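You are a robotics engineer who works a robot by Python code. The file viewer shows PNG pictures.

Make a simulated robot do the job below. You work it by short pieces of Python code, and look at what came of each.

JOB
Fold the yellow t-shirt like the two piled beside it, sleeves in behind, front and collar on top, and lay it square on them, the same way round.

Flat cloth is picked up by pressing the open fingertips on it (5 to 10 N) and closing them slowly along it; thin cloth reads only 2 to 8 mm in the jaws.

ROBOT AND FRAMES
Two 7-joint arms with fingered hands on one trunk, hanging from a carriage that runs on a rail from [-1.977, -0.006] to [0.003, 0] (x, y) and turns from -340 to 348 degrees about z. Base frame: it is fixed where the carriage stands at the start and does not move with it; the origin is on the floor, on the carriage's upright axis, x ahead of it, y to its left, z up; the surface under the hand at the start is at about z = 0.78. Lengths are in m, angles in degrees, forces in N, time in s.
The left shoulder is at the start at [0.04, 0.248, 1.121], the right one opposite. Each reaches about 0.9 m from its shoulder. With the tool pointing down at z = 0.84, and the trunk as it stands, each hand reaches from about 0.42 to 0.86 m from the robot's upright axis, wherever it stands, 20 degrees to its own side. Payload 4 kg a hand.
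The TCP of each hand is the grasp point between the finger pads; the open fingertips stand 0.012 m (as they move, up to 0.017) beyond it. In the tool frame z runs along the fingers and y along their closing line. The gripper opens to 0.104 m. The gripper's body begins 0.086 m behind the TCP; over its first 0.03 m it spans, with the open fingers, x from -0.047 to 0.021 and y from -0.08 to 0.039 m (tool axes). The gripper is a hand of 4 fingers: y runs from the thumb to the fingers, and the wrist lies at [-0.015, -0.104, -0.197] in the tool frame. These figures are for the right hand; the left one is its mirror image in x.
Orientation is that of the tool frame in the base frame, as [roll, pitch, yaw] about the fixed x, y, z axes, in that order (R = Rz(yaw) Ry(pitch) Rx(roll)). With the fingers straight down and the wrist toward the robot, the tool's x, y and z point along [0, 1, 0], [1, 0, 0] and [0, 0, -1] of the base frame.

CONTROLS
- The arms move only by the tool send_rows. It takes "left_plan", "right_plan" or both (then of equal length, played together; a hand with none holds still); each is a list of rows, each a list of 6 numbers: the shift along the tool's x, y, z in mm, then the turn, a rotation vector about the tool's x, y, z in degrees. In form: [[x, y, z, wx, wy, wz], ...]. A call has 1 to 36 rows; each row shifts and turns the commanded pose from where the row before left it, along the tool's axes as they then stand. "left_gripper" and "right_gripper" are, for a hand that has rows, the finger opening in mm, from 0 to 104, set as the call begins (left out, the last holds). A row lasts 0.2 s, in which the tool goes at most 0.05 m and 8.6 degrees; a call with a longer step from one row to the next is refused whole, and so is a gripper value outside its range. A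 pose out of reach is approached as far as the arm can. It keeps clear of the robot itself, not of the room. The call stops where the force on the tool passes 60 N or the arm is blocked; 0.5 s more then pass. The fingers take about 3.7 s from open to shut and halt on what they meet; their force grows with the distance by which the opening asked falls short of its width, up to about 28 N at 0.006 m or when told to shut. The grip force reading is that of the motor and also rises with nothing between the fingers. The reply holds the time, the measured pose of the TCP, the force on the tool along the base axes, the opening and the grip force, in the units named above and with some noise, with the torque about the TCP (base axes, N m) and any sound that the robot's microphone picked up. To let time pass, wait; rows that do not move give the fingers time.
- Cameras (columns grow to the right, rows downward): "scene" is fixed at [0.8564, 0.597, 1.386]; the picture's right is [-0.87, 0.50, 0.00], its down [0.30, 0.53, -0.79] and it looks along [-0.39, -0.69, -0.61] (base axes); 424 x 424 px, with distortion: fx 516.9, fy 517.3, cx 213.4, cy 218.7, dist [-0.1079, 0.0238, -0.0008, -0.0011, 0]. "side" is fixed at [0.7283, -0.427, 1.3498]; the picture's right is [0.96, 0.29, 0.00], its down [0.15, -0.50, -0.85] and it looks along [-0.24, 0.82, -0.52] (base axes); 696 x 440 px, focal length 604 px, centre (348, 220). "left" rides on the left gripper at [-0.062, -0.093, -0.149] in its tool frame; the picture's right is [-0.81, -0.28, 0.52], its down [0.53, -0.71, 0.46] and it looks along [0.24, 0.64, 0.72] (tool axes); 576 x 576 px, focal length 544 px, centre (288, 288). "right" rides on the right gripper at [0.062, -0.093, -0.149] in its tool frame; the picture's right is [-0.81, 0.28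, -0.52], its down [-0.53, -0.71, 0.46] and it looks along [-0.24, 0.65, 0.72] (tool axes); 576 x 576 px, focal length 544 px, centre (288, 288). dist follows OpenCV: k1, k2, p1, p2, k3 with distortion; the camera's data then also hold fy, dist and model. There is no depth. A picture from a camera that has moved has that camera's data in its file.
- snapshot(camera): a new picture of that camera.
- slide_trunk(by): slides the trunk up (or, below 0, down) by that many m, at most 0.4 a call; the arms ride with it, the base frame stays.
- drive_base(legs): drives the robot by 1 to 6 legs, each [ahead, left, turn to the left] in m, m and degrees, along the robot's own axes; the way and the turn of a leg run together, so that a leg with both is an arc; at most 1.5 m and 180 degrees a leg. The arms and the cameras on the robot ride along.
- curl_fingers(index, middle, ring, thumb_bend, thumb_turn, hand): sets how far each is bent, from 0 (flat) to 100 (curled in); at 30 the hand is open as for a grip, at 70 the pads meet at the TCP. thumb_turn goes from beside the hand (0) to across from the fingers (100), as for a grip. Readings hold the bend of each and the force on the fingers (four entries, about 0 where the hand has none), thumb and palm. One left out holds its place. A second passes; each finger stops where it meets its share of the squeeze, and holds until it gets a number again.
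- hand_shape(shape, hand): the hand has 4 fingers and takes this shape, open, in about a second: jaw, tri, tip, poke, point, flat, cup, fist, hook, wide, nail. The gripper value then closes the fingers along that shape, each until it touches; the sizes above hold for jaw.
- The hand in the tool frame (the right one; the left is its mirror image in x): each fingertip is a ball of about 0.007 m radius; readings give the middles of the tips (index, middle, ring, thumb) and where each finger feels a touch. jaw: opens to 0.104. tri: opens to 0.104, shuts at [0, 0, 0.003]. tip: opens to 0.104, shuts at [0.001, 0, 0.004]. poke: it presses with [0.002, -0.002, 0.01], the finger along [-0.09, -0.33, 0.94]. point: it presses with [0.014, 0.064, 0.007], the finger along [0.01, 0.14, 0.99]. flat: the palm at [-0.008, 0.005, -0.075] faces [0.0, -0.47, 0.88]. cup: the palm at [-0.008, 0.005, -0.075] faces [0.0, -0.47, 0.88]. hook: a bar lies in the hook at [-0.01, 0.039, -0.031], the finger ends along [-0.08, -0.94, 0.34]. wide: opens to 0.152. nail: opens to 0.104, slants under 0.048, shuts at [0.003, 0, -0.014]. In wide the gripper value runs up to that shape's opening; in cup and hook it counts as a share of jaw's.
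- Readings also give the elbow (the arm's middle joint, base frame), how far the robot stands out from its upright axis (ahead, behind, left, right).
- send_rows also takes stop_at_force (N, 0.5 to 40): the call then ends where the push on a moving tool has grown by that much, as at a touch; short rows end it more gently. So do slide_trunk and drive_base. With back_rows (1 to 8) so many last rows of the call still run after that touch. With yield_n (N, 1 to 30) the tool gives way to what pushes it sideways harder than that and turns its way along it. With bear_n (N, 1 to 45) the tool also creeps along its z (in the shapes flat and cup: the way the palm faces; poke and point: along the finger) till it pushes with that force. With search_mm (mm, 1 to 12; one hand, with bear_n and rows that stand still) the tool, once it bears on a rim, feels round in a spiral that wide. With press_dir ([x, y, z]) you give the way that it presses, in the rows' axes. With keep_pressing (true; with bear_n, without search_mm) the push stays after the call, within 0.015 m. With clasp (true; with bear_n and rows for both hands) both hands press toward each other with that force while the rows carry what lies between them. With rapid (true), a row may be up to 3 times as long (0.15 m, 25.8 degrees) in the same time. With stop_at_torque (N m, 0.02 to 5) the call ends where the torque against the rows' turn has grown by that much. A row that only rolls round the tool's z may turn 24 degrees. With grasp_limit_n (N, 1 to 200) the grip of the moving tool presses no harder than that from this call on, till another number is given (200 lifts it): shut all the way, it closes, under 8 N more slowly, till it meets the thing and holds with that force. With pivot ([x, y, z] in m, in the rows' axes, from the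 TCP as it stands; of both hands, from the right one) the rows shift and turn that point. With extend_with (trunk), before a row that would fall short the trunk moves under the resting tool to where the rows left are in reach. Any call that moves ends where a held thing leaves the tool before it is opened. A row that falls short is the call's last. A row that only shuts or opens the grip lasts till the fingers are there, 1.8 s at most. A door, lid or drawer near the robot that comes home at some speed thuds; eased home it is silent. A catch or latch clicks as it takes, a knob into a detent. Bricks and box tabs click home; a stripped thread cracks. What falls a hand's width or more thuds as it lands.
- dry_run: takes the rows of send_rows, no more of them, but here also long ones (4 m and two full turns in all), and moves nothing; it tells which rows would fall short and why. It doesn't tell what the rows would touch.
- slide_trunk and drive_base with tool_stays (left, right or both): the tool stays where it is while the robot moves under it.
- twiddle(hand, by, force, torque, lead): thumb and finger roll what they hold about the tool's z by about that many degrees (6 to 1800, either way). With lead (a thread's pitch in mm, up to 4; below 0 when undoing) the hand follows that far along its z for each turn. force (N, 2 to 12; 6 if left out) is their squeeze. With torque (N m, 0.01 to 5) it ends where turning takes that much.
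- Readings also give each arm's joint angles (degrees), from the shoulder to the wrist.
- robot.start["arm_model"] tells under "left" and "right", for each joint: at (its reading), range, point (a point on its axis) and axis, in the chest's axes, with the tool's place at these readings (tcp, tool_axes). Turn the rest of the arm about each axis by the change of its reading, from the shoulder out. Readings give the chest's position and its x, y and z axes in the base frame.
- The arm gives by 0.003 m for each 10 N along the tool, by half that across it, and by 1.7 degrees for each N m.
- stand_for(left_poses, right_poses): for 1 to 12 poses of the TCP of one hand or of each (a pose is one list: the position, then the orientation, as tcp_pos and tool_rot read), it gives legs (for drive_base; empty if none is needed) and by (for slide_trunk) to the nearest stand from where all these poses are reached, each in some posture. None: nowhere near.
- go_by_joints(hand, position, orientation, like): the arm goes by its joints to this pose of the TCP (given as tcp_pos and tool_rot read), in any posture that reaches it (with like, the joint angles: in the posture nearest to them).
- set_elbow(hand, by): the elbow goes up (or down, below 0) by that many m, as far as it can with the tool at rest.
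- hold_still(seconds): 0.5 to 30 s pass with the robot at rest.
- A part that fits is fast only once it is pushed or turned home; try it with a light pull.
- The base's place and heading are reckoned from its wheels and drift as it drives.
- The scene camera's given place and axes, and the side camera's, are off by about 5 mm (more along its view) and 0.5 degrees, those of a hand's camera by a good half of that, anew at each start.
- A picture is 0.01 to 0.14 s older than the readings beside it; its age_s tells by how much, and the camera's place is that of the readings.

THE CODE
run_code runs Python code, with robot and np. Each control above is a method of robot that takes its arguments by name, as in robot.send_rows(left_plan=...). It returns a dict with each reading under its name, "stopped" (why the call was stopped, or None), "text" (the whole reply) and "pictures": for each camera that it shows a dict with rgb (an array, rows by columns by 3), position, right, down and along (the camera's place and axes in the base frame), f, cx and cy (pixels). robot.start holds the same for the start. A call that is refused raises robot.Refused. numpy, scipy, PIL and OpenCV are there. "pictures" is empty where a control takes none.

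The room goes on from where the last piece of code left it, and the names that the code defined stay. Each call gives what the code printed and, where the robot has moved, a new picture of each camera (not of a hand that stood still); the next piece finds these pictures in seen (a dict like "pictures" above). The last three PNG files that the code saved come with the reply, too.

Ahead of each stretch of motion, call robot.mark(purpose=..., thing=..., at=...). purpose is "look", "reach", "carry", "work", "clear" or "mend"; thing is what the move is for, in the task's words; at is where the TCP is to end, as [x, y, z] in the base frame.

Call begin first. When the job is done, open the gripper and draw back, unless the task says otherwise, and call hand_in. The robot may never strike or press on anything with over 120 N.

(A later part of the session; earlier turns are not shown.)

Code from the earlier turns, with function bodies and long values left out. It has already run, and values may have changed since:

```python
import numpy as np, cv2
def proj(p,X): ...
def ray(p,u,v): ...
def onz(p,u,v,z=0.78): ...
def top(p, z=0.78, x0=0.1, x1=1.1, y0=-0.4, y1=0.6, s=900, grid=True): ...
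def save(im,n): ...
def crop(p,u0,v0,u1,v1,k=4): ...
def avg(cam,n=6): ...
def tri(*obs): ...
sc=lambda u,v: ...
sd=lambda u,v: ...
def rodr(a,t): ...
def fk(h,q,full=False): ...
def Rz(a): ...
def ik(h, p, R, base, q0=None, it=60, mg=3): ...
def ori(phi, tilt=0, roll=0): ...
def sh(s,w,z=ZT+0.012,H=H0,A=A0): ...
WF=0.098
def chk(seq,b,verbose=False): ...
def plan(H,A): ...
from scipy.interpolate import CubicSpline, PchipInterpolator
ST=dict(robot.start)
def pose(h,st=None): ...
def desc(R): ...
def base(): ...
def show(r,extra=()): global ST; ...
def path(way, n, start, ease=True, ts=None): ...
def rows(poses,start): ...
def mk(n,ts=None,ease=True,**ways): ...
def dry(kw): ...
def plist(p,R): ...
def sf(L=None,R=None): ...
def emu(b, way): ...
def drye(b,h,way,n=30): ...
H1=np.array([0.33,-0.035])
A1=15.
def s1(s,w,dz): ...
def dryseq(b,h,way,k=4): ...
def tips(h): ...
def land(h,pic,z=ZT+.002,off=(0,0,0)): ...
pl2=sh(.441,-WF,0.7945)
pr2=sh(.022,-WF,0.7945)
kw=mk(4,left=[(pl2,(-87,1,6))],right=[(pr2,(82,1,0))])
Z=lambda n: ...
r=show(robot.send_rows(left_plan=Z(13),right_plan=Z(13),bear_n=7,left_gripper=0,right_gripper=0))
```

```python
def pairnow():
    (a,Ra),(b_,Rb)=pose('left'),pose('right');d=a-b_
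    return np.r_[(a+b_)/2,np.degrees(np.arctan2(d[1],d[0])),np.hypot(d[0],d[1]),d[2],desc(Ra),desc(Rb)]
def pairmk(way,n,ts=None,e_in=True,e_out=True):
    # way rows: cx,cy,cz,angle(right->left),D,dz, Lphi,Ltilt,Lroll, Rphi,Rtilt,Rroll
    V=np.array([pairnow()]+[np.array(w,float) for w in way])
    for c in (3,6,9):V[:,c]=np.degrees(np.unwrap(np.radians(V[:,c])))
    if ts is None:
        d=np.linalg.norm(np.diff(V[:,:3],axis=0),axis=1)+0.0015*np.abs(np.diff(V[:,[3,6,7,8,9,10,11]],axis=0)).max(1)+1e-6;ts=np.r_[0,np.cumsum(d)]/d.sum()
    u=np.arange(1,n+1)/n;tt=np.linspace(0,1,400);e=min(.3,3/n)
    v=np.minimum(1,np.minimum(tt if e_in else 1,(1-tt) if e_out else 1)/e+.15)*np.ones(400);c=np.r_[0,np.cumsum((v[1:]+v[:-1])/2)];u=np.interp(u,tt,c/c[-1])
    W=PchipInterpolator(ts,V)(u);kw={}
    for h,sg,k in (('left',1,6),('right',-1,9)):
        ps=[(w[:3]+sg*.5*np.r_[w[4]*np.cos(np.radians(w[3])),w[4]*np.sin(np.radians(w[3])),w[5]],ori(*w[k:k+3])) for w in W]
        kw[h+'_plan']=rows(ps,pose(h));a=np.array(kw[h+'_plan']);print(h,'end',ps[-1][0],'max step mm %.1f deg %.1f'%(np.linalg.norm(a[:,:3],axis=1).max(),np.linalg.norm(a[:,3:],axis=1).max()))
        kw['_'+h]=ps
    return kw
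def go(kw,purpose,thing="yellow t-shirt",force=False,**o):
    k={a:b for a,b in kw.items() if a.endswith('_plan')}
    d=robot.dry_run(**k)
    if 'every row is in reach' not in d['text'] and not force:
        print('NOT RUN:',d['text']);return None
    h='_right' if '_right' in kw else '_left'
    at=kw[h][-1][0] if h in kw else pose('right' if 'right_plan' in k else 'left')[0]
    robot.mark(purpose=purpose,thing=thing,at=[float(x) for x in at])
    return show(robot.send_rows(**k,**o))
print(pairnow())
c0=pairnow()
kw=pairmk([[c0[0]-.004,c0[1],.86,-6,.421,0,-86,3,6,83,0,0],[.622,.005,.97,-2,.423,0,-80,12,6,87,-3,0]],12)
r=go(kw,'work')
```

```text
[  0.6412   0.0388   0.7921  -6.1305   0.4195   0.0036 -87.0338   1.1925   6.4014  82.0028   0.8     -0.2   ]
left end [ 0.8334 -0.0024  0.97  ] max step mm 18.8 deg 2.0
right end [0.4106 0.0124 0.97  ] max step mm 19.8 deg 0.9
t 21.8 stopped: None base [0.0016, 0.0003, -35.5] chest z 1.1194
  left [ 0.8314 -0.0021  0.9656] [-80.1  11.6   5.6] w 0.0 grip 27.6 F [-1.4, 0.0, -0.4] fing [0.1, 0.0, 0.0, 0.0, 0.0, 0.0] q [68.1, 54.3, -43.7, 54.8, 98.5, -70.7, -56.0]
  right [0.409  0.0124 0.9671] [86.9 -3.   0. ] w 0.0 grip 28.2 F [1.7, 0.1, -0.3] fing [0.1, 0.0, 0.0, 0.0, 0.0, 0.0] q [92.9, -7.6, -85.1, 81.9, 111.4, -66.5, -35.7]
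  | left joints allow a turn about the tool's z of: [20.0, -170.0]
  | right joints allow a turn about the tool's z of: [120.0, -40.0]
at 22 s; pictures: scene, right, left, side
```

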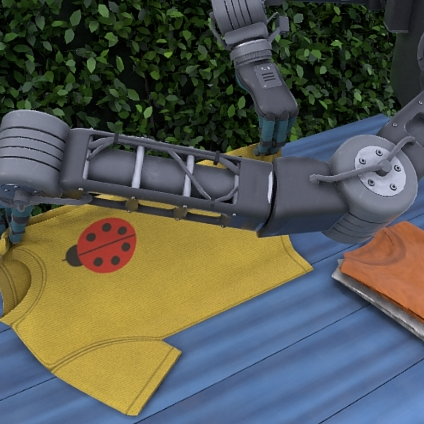

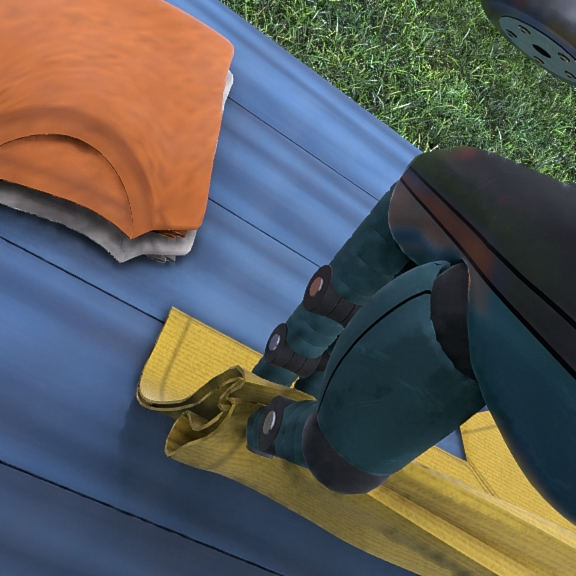

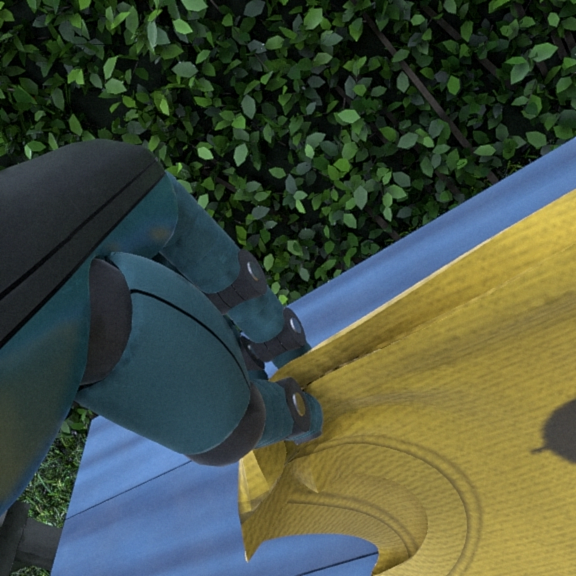

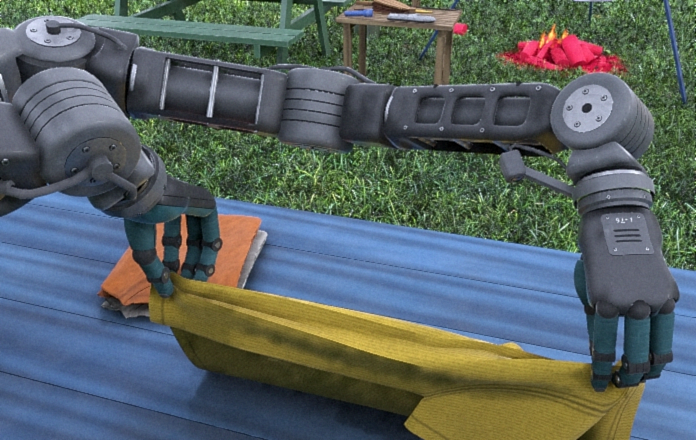

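```python
ZT=0.779
def c1(w,dz,s=.2335): return list(sh(s,w,ZT+dz,H1,A1))
kw=pairmk([[.625,-.11,1.09,6,.423,0,-72,25,6,93,-7,0],c1(-.35,.366)+[A1,.423,0,-64,33,6,100,-10,0]],17)
r=go(kw,'work')
```

```text
left end [ 0.8504 -0.2579  1.145 ] max step mm 23.9 deg 2.5
right end [ 0.4418 -0.3674  1.145 ] max step mm 31.8 deg 1.1
t 26.3 stopped: None base [0.0015, 0.0003, -35.5] chest z 1.1196
  left [ 0.8508 -0.2593  1.1441] [-64.4  33.1   6.3] w 0.0 grip 27.9 F [-2.7, -1.1, -0.2] fing [0.0, 0.0, 0.0, 0.0, 0.1, 0.0] q [87.5, 26.9, -47.3, 40.8, 78.5, -46.9, -28.6]
  right [ 0.4423 -0.3689  1.1435] [99.9 -9.5  0.2] w 0.0 grip 28.4 F [3.2, 1.2, -0.5] fing [0.0, 0.0, 0.0, 0.1, 0.0, 0.0] q [108.9, 4.5, -82.1, 36.7, 123.7, -113.4, -89.6]
  | left joints allow a turn about the tool's z of: [10.0, -90.0]
  | right joints allow a turn about the tool's z of: [240.0, 0.0]
at 26 s; pictures: scene, right, left, side
```

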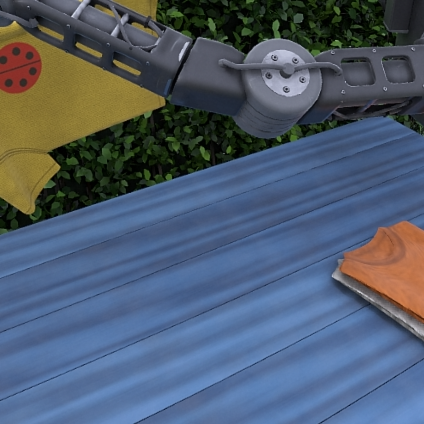

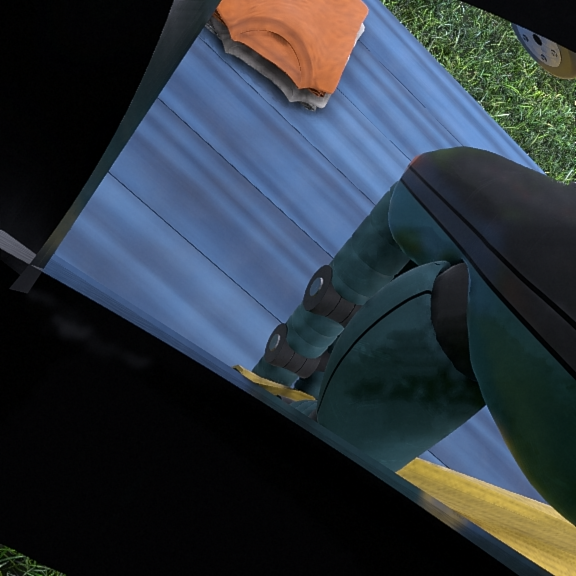

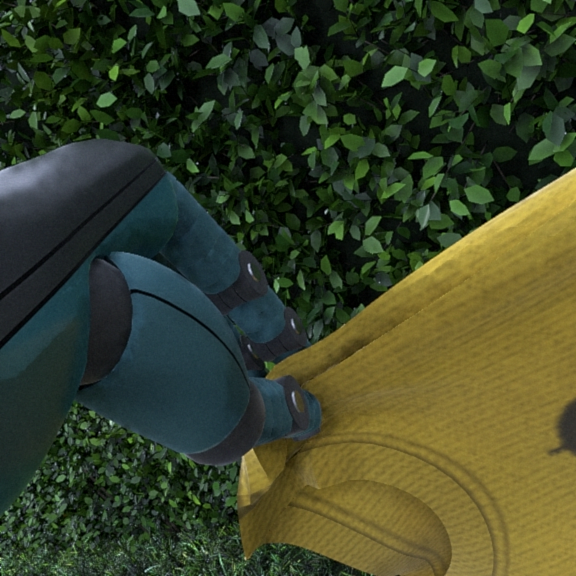

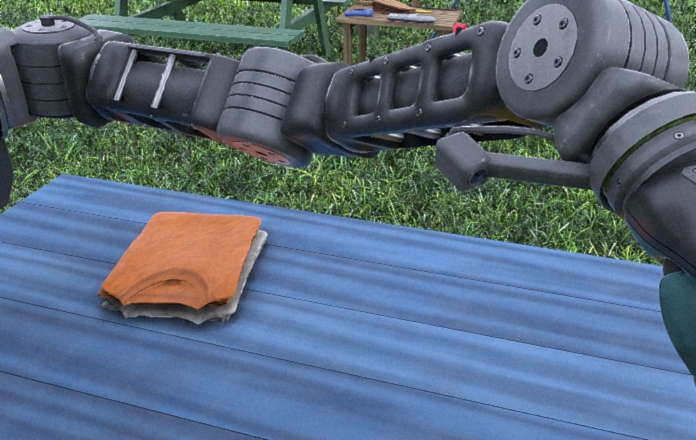

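```python
S1=avg('scene');D1=avg('side')
def onplane(p,u,v,P0,n):
    o,d=ray(p,u,v);return o+d*((np.array(P0)-o)@n)/(d@n)
n1=np.array([-np.sin(np.radians(A1)),np.cos(np.radians(A1)),0])
for q in ((28,215),(58,165),(165,103),(48,153)):print(q,onplane(S1,*q,pose('left')[0],n1))
save(crop(D1,85,195,285,335,5),'a.png')
save(np.hstack([top(D1,.805,.1,.45,.05,.45,1800),top(S1,.805,.1,.45,.05,.45,1800)]),'b.png')
save(crop(S1,0,0,240,260,3),'c.png')
```

```text
(28, 215) [ 0.7759 -0.2794  0.7742]
(58, 165) [ 0.6938 -0.3014  0.8521]
(165, 103) [ 0.4236 -0.3738  0.89  ]
(48, 153) [ 0.7085 -0.2974  0.8858]
at 28 s; pictures: a.png, b.png, c.png
```

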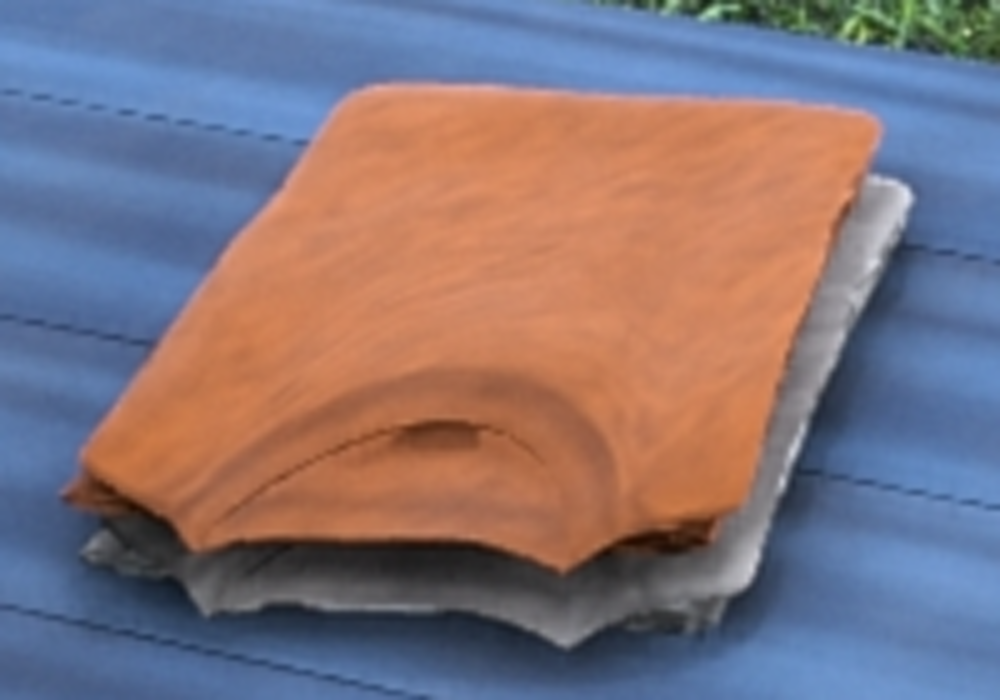

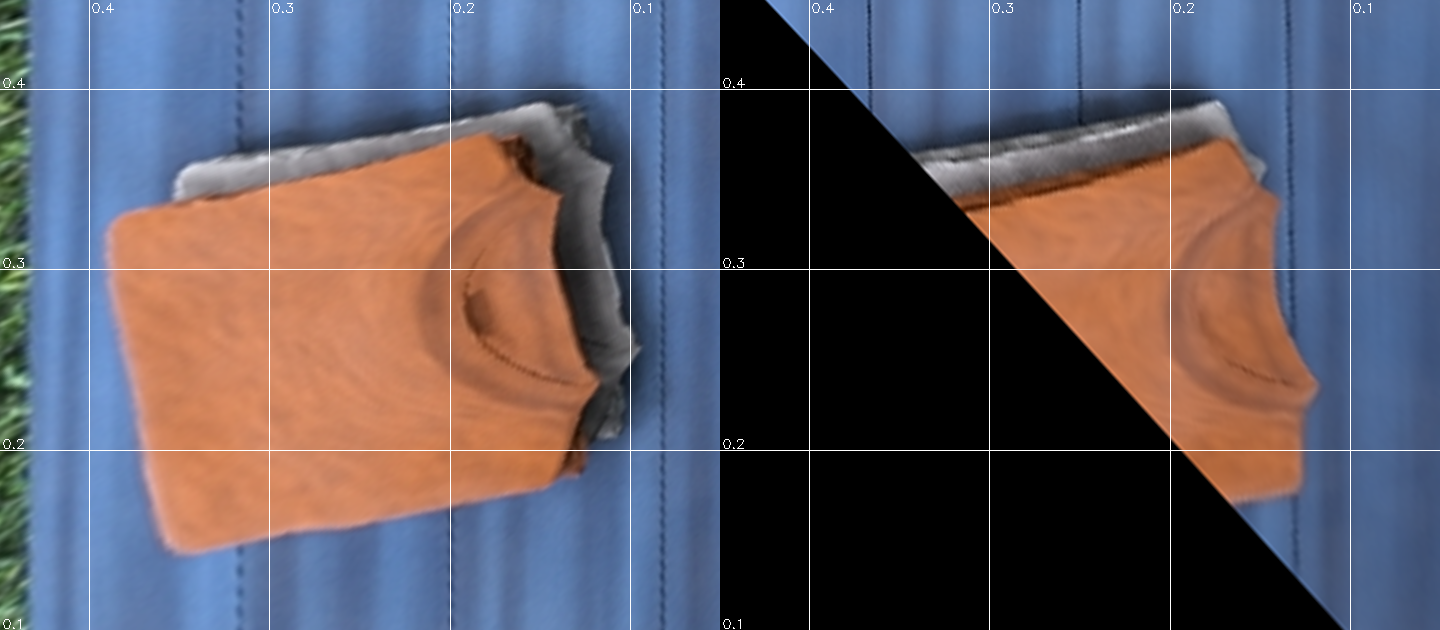

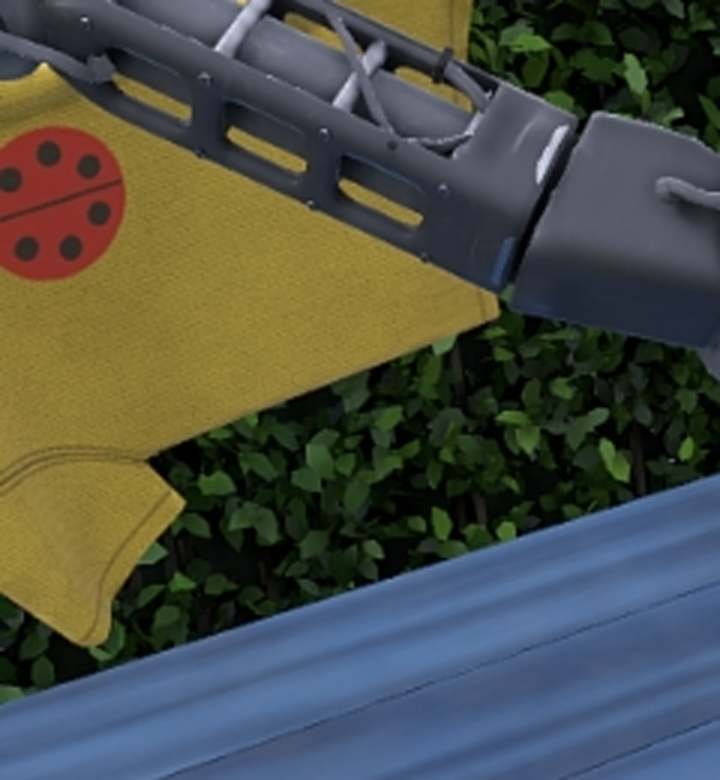

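```python
kw=pairmk([c1(-.215,.264)+[A1,.421,0,-66,31,6,102,-16,0],c1(-.15,.224)+[A1,.421,0,-66,30,6,102,-19,0],c1(-.035,.115)+[A1,.421,0,-66,28,6,102,-25,0]],26)
r=go(kw,'work')
```

```text
left end [0.7679 0.0461 0.894 ] max step mm 17.2 deg 0.3
right end [ 0.3613 -0.0629  0.894 ] max step mm 17.2 deg 0.7
t 34.0 stopped: None base [0.0016, 0.0003, -35.5] chest z 1.1129
  left [0.7657 0.0463 0.8951] [-65.5  28.1   6. ] w 0.0 grip 27.6 F [-1.1, -0.7, 0.0] fing [0.0, 0.0, 0.0, 0.0, 0.1, 0.1] q [24.1, 83.1, -32.5, 91.2, 129.9, -25.3, -57.9]
  right [ 0.3602 -0.0638  0.8921] [102.3 -24.9   0.1] w 0.0 grip 27.7 F [1.8, 0.1, 0.2] fing [0.1, 0.0, 0.0, 0.1, 0.0, 0.0] q [93.9, -4.5, -92.8, 92.5, 101.8, -77.7, -42.0]
  | left joints allow a turn about the tool's z of: [140.0, -10.0]
  | right joints allow a turn about the tool's z of: [140.0, -60.0]
at 34 s; pictures: scene, right, left, side
```

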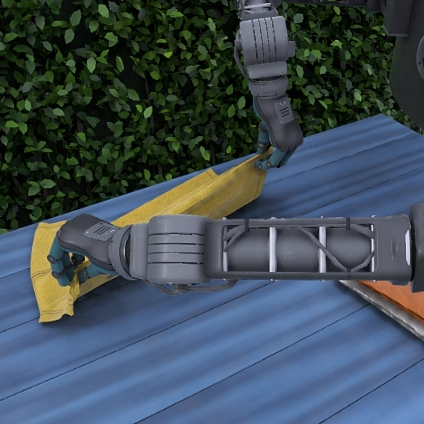

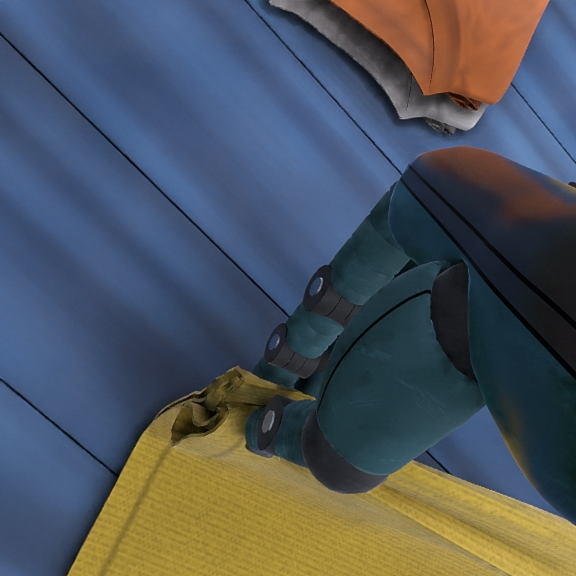

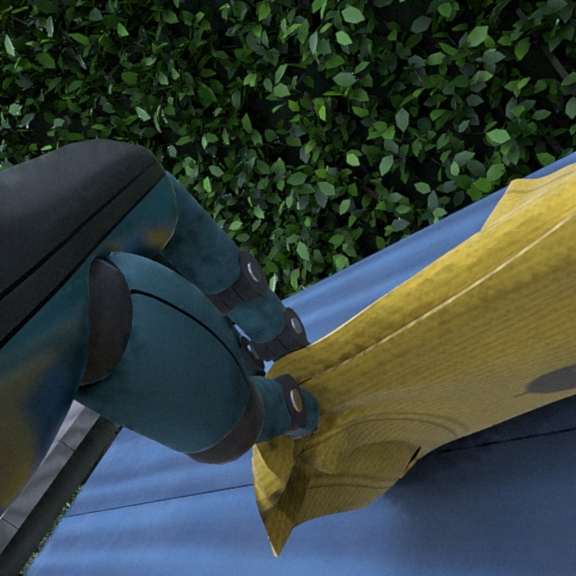

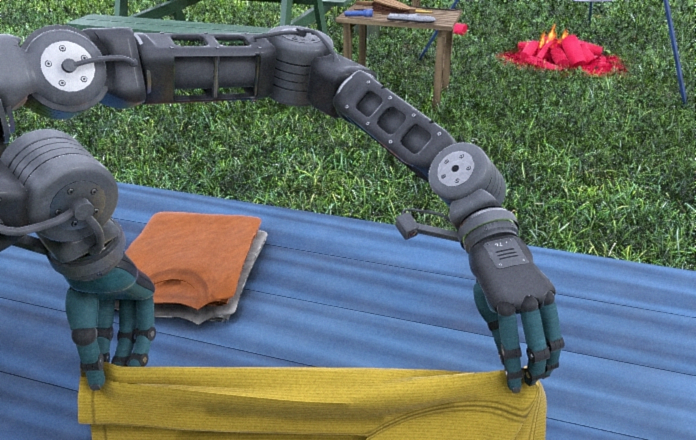

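```python
save(crop(seen['scene'],20,140,300,340,4),'a.png')
kw=pairmk([c1(.03,.055)+[A1,.421,0,-66,28,6,102,-27,0],c1(.075,.017)+[A1,.421,0,-66,28,6,102,-29,0]],12)
r=go(kw,'work')
```

```text
left end [0.7395 0.1524 0.796 ] max step mm 15.2 deg 0.1
right end [0.3328 0.0434 0.796 ] max step mm 15.0 deg 0.5
t 37.8 stopped: None base [0.0015, 0.0003, -35.5] chest z 1.1143
  left [0.7396 0.153  0.7974] [-66.1  28.1   5.7] w 0.0 grip 28.2 F [-0.7, -1.3, 1.8] fing [0.0, 0.0, 0.0, 0.0, 0.0, 0.0] q [-27.4, 72.4, 14.5, 85.3, 142.8, -34.2, -85.3]
  right [0.3343 0.0431 0.7955] [101.6 -29.3  -0.2] w 0.0 grip 27.8 F [1.7, 0.1, -0.1] fing [0.0, 0.0, 0.0, 0.0, 0.0, 0.0] q [70.1, -20.7, -92.6, 83.9, 75.0, -85.9, -32.4]
  | left joints allow a turn about the tool's z of: [130.0, -30.0]
  | right joints allow a turn about the tool's z of: [100.0, -10.0]
at 38 s; pictures: scene, right, left, side, a.png
```

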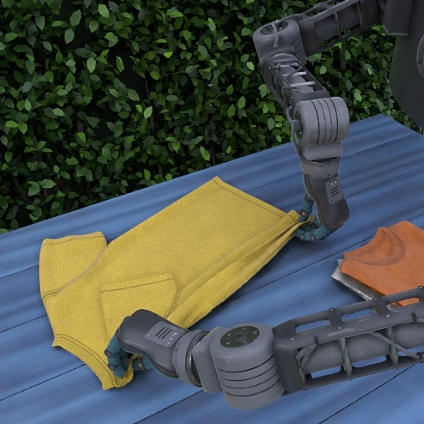

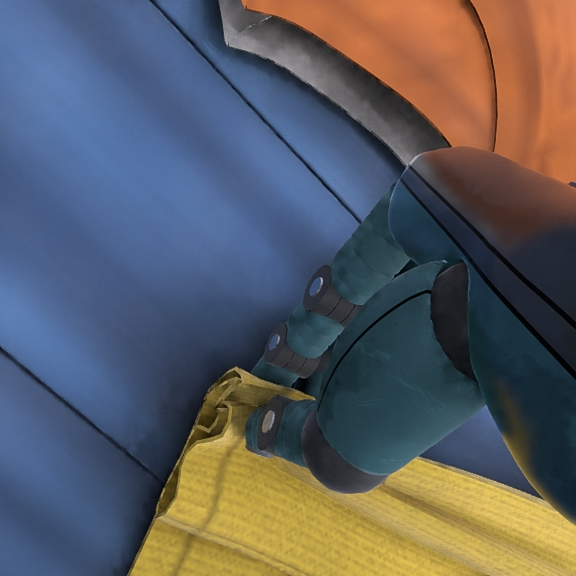

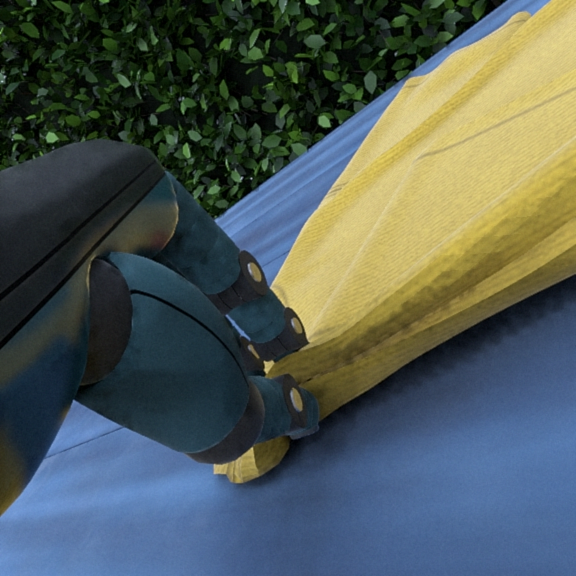

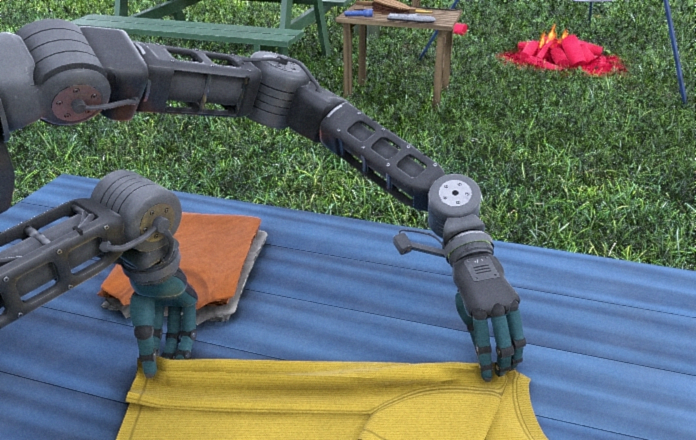

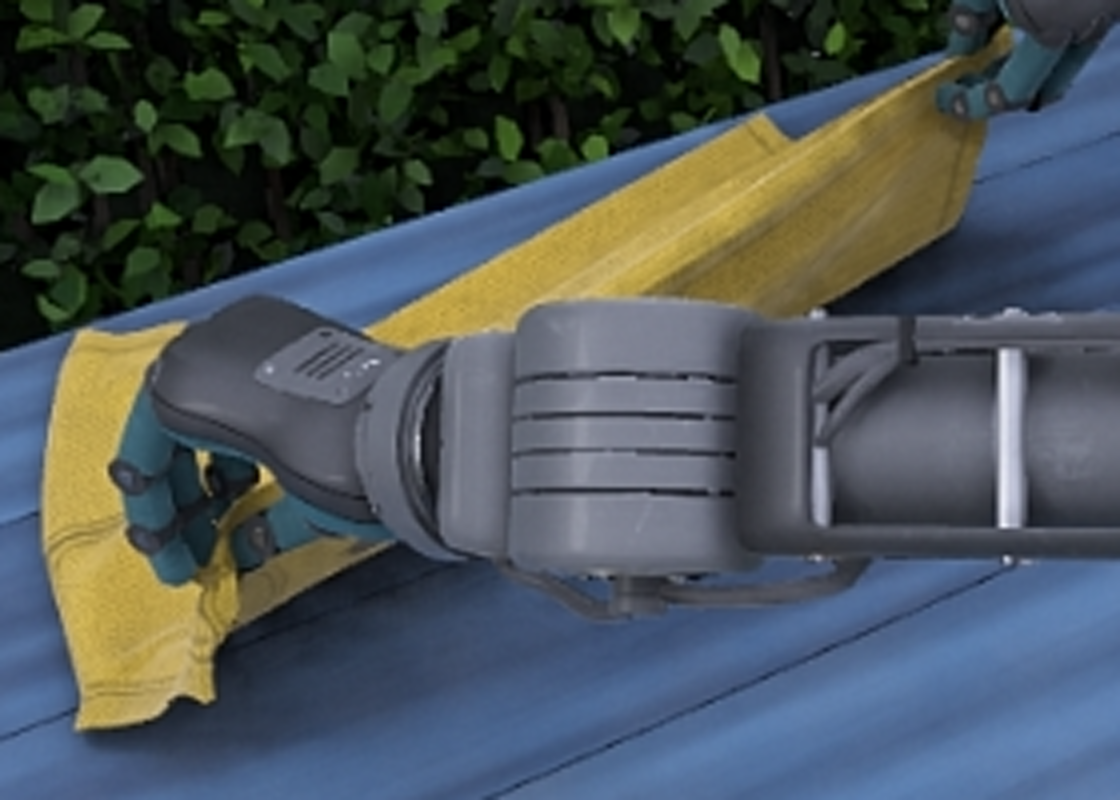

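```python
kw=pairmk([c1(.079,.021)+[A1,.421,0,-66,28,6,102,-29,0],c1(.089,.027)+[A1,.421,0,-66,27,6,102,-28,0],c1(.112,.055)+[A1,.421,0,-67,20,5,102,-20,0],c1(.10,.10)+[A1,.41,0,-68,10,4,102,-10,0]],14,ts=[0,.25,.45,.75,1])
r=go(kw,'clear',left_gripper=36,right_gripper=36)
```

```text
left end [0.7277 0.1751 0.879 ] max step mm 15.4 deg 3.3
right end [0.3316 0.069  0.879 ] max step mm 15.4 deg 3.3
t 41.2 stopped: None base [0.0016, 0.0003, -35.5] chest z 1.1129
  left [0.7268 0.1744 0.8781] [-67.7   9.7   4.1] w 0.0353 grip 0.2 F [-0.2, -0.1, 0.1] fing [0.1, 0.0, 0.0, 0.1, 0.0, 0.1] q [-47.3, 80.5, 44.9, 91.2, 115.0, -50.2, -51.3]
  right [0.3322 0.0686 0.8785] [102.2 -10.4   0. ] w 0.0353 grip 0.1 F [0.5, 0.1, -0.1] fing [0.0, 0.0, 0.0, 0.0, 0.1, 0.0] q [78.0, -15.1, -85.3, 88.9, 93.5, -75.5, -35.7]
  | left joints allow a turn about the tool's z of: [130.0, -200.0]
  | right joints allow a turn about the tool's z of: [100.0, -20.0]
at 41 s; pictures: scene, right, left, side
```

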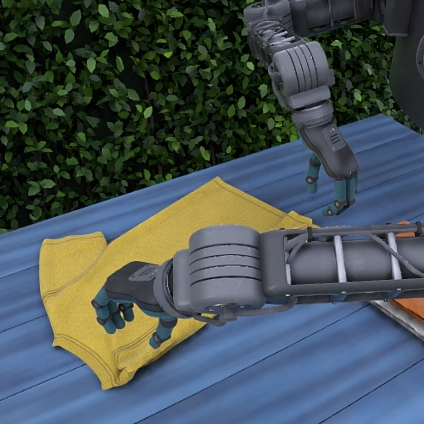

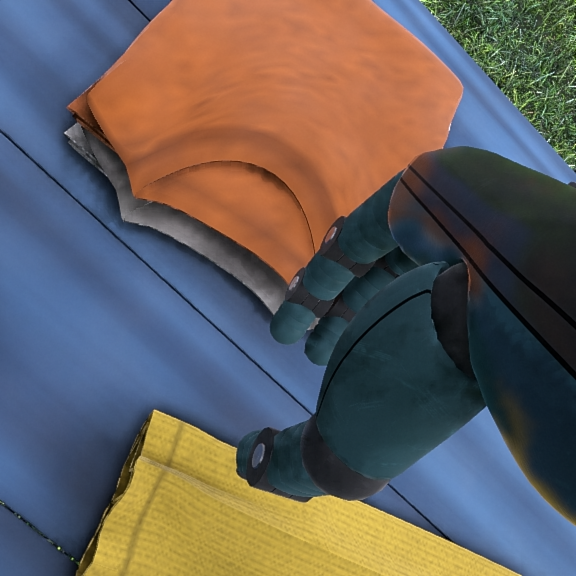

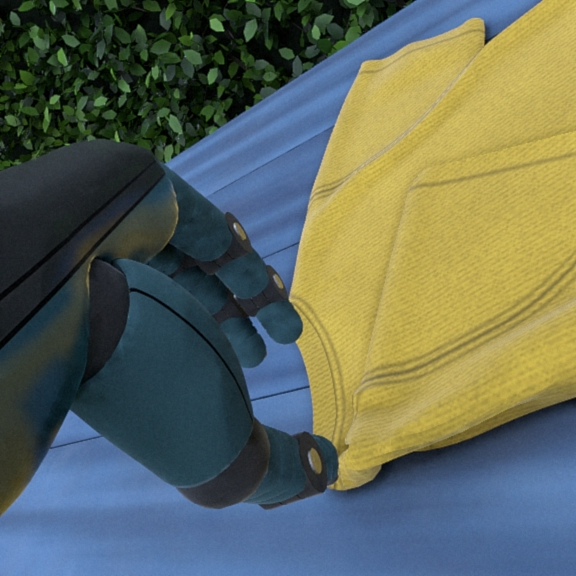

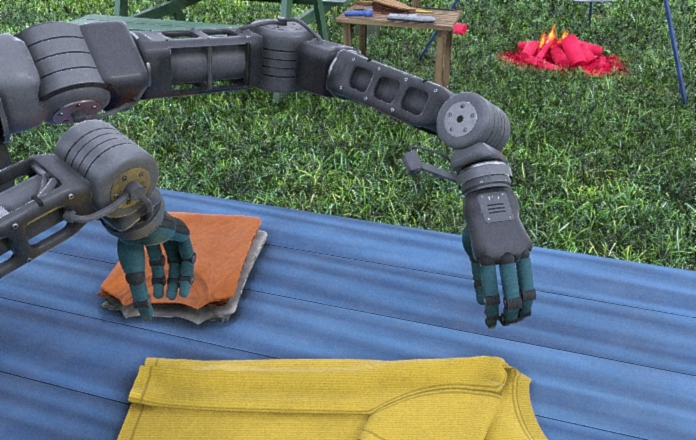

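```python
def topf(p,H,A,s0,s1_,w0,w1,z,k=1500,g=.05):
    # shirt frame view: right = +s, up = +w
    Wd=int((s1_-s0)*k);Ht=int((w1-w0)*k)
    ss=s0+(np.arange(Wd)+.5)/k;ws=w1-(np.arange(Ht)+.5)/k
    Sg,Wg=np.meshgrid(ss,ws);a=np.radians(A)
    X=np.stack([H[0]+Sg*np.cos(a)-Wg*np.sin(a),H[1]+Sg*np.sin(a)+Wg*np.cos(a),np.full_like(Sg,z)],-1)
    uv,zz=proj(p,X);uv[zz<.02]=-10
    im=cv2.remap(np.ascontiguousarray(p['rgb']),uv[...,0].astype('f4'),uv[...,1].astype('f4'),cv2.INTER_CUBIC);ov=im.copy()
    for s in np.arange(np.ceil(s0/g)*g,s1_,g):
        c=int((s-s0)*k);cv2.line(ov,(c,0),(c,Ht),(255,255,255),1)
    for w in np.arange(np.ceil(w0/g)*g,w1,g):
        r_=int((w1-w)*k);cv2.line(ov,(0,r_),(Wd,r_),(255,255,255),1)
    im=cv2.addWeighted(im,.65,ov,.35,0)
    for s in np.arange(np.ceil(s0/g)*g,s1_,g):cv2.putText(im,'%.2f'%s,(int((s-s0)*k)+2,12),0,.42,(255,255,255),1)
    for w in np.arange(np.ceil(w0/g)*g,w1,g):cv2.putText(im,'%.2f'%w,(2,int((w1-w)*k)-2),0,.42,(255,255,255),1)
    return im
S2=avg('scene');D2=avg('side');L2=avg('left',3);R2=avg('right',3)
save(topf(S2,H1,A1,-.05,.56,-.32,.15,ZT+.003,1700),'a.png')
save(topf(D2,H1,A1,-.05,.56,-.12,.15,ZT+.005,1700),'b.png')
save(np.hstack([topf(R2,H1,A1,-.05,.2,-.32,.15,ZT+.005,1700),topf(L2,H1,A1,.2,.56,-.32,.15,ZT+.005,1700)]),'c.png')
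```

```text
at 41 s; pictures: a.png, b.png, c.png
```

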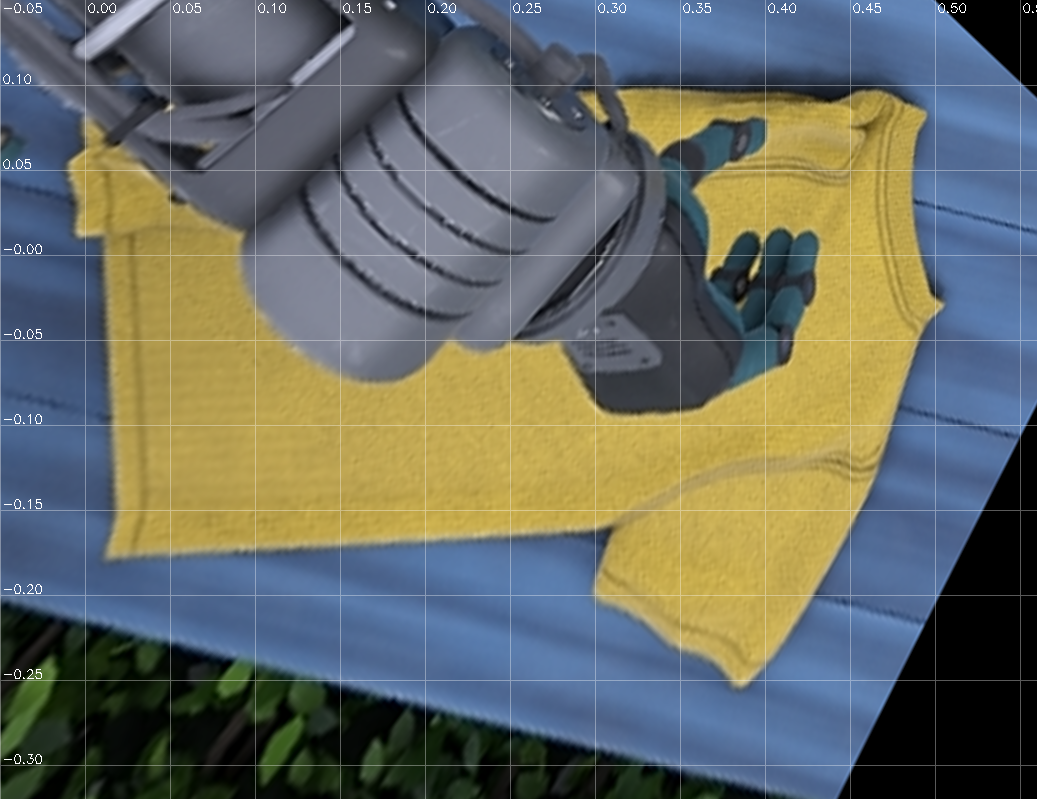

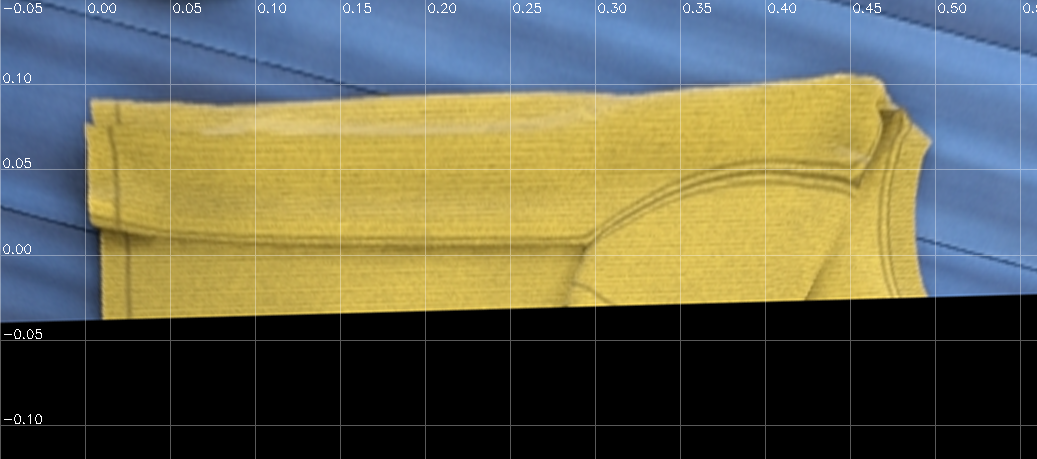

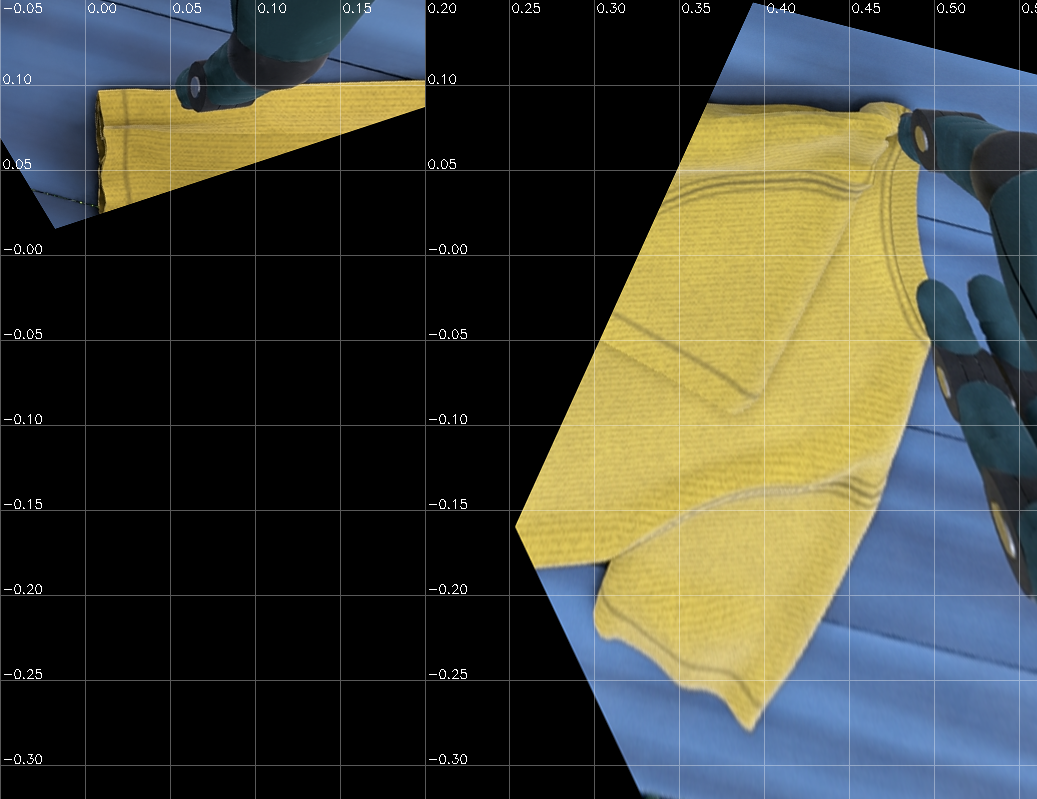

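```python
def mk2(n,ts=None,ease=True,**ways):
    kw={}
    for h,w in ways.items():
        s=pose(h);ps=path(w,n,s,ease,ts);kw[h+'_plan']=rows(ps,s);kw['_'+h]=ps
        a=np.array(kw[h+'_plan']);print(h,'end',ps[-1][0],'max step mm %.1f deg %.1f'%(np.linalg.norm(a[:,:3],axis=1).max(),np.linalg.norm(a[:,3:],axis=1).max()))
    return kw
kw=mk2(13,left=[(s1(.385,-.14,.085),(-73,3,3)),(s1(.368,-.211,.04),(-75,1,2))],right=[(s1(.034,-.10,.085),(104,-1,0)),(s1(.036,-.158,.04),(105,1,0))])
r=go(kw,'reach',left_gripper=40,right_gripper=31)
save(np.hstack([land('left',r['pictures']['left'],ZT+.002),land('right',r['pictures']['right'],ZT+.002)]),'a.png')
```

```text
left end [ 0.7401 -0.1436  0.819 ] max step mm 31.7 deg 1.1
right end [ 0.4057 -0.1783  0.819 ] max step mm 26.2 deg 1.3
t 45.2 stopped: None base [0.0015, 0.0003, -35.5] chest z 1.1133
  left [ 0.74   -0.1432  0.8187] [-75.1   1.    2.1] w 0.0384 grip 0.0 F [0.2, -0.2, -0.1] fing [0.0, 0.1, 0.0, 0.1, 0.0, 0.1] q [50.5, 37.7, -34.8, 68.6, 67.6, -67.2, -30.6]
  right [ 0.4048 -0.1779  0.8178] [104.8   1.2  -0.1] w 0.0316 grip 0.0 F [0.3, 0.5, 0.2] fing [0.0, 0.1, 0.0, 0.1, 0.0, 0.0] q [72.9, 10.2, -82.7, 76.4, 110.0, -80.7, -78.2]
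  | left joints allow a turn about the tool's z of: [40.0, -150.0]
  | right joints allow a turn about the tool's z of: [230.0, -100.0]
Traceback (most recent call last):
  File "code24", line 10, in <module>
    save(np.hstack([land('left',r['pictures']['left'],ZT+.002),land('right',r['pictures']['right'],ZT+.002)]),'a.png')
                                ~~~~~~~~~~~~~^^^^^^^^
KeyError: 'left'
at 45 s; pictures: scene, right, left, side
```

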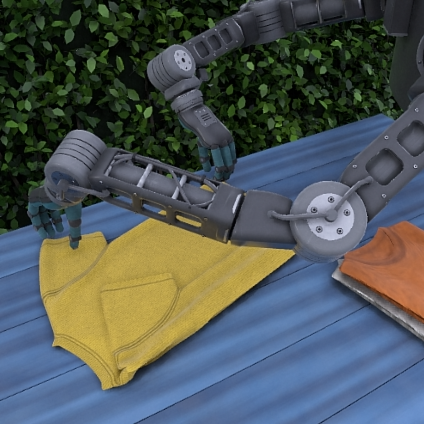

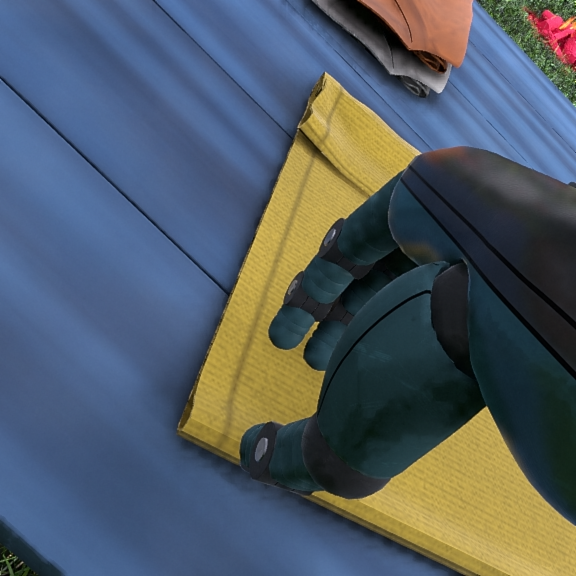

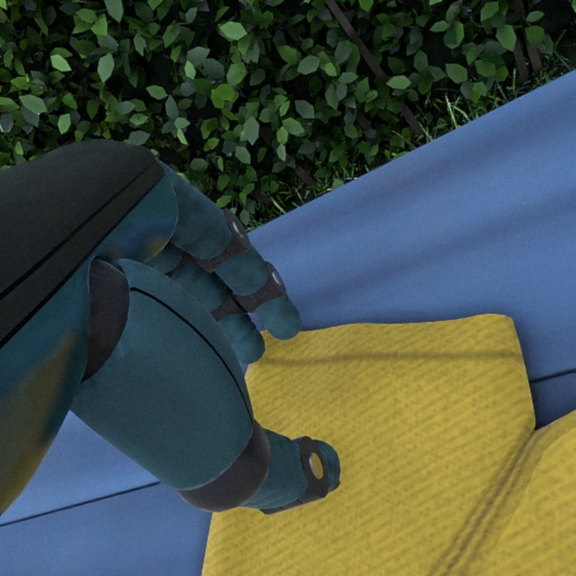

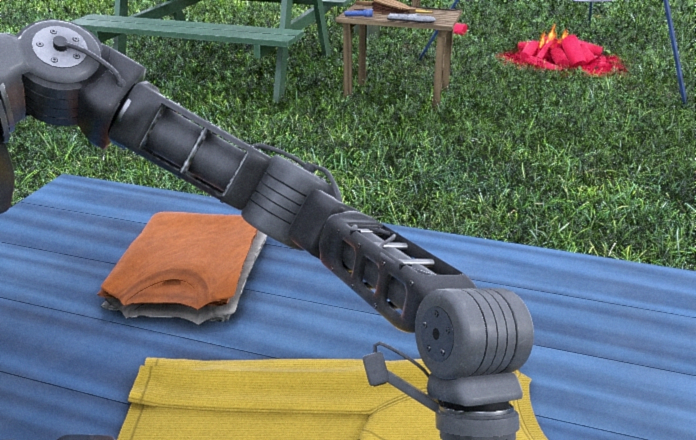

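```python
save(np.hstack([land('left',seen['left'],ZT+.002),land('right',seen['right'],ZT+.002)]),'a.png')
save(np.hstack([topf(seen['right'],H1,A1,-.05,.2,-.32,.15,ZT+.002,1700),topf(seen['left'],H1,A1,.2,.56,-.32,.15,ZT+.002,1700)]),'b.png')
save(topf(avg('scene'),H1,A1,-.05,.56,-.32,.15,ZT,1700),'c.png')
def tosw(X,H=None,A=None):
    H=H1 if H is None else H;A=A1 if A is None else A
    X=np.atleast_2d(X);return np.c_[(X[:,:2]-H)@Rz(A)[:2,:2],X[:,2]-ZT]
print(tosw(tips('left')),tosw(tips('right')))
```

```text
[[ 0.3621 -0.2374  0.0359]
 [ 0.3792 -0.2377  0.0367]
 [ 0.3953 -0.2373  0.0402]
 [ 0.368  -0.1832  0.036 ]] [[ 0.0299 -0.134   0.0357]
 [ 0.0462 -0.134   0.0354]
 [ 0.063  -0.1342  0.0392]
 [ 0.0347 -0.1799  0.0353]]
at 45 s; pictures: a.png, b.png, c.png
```

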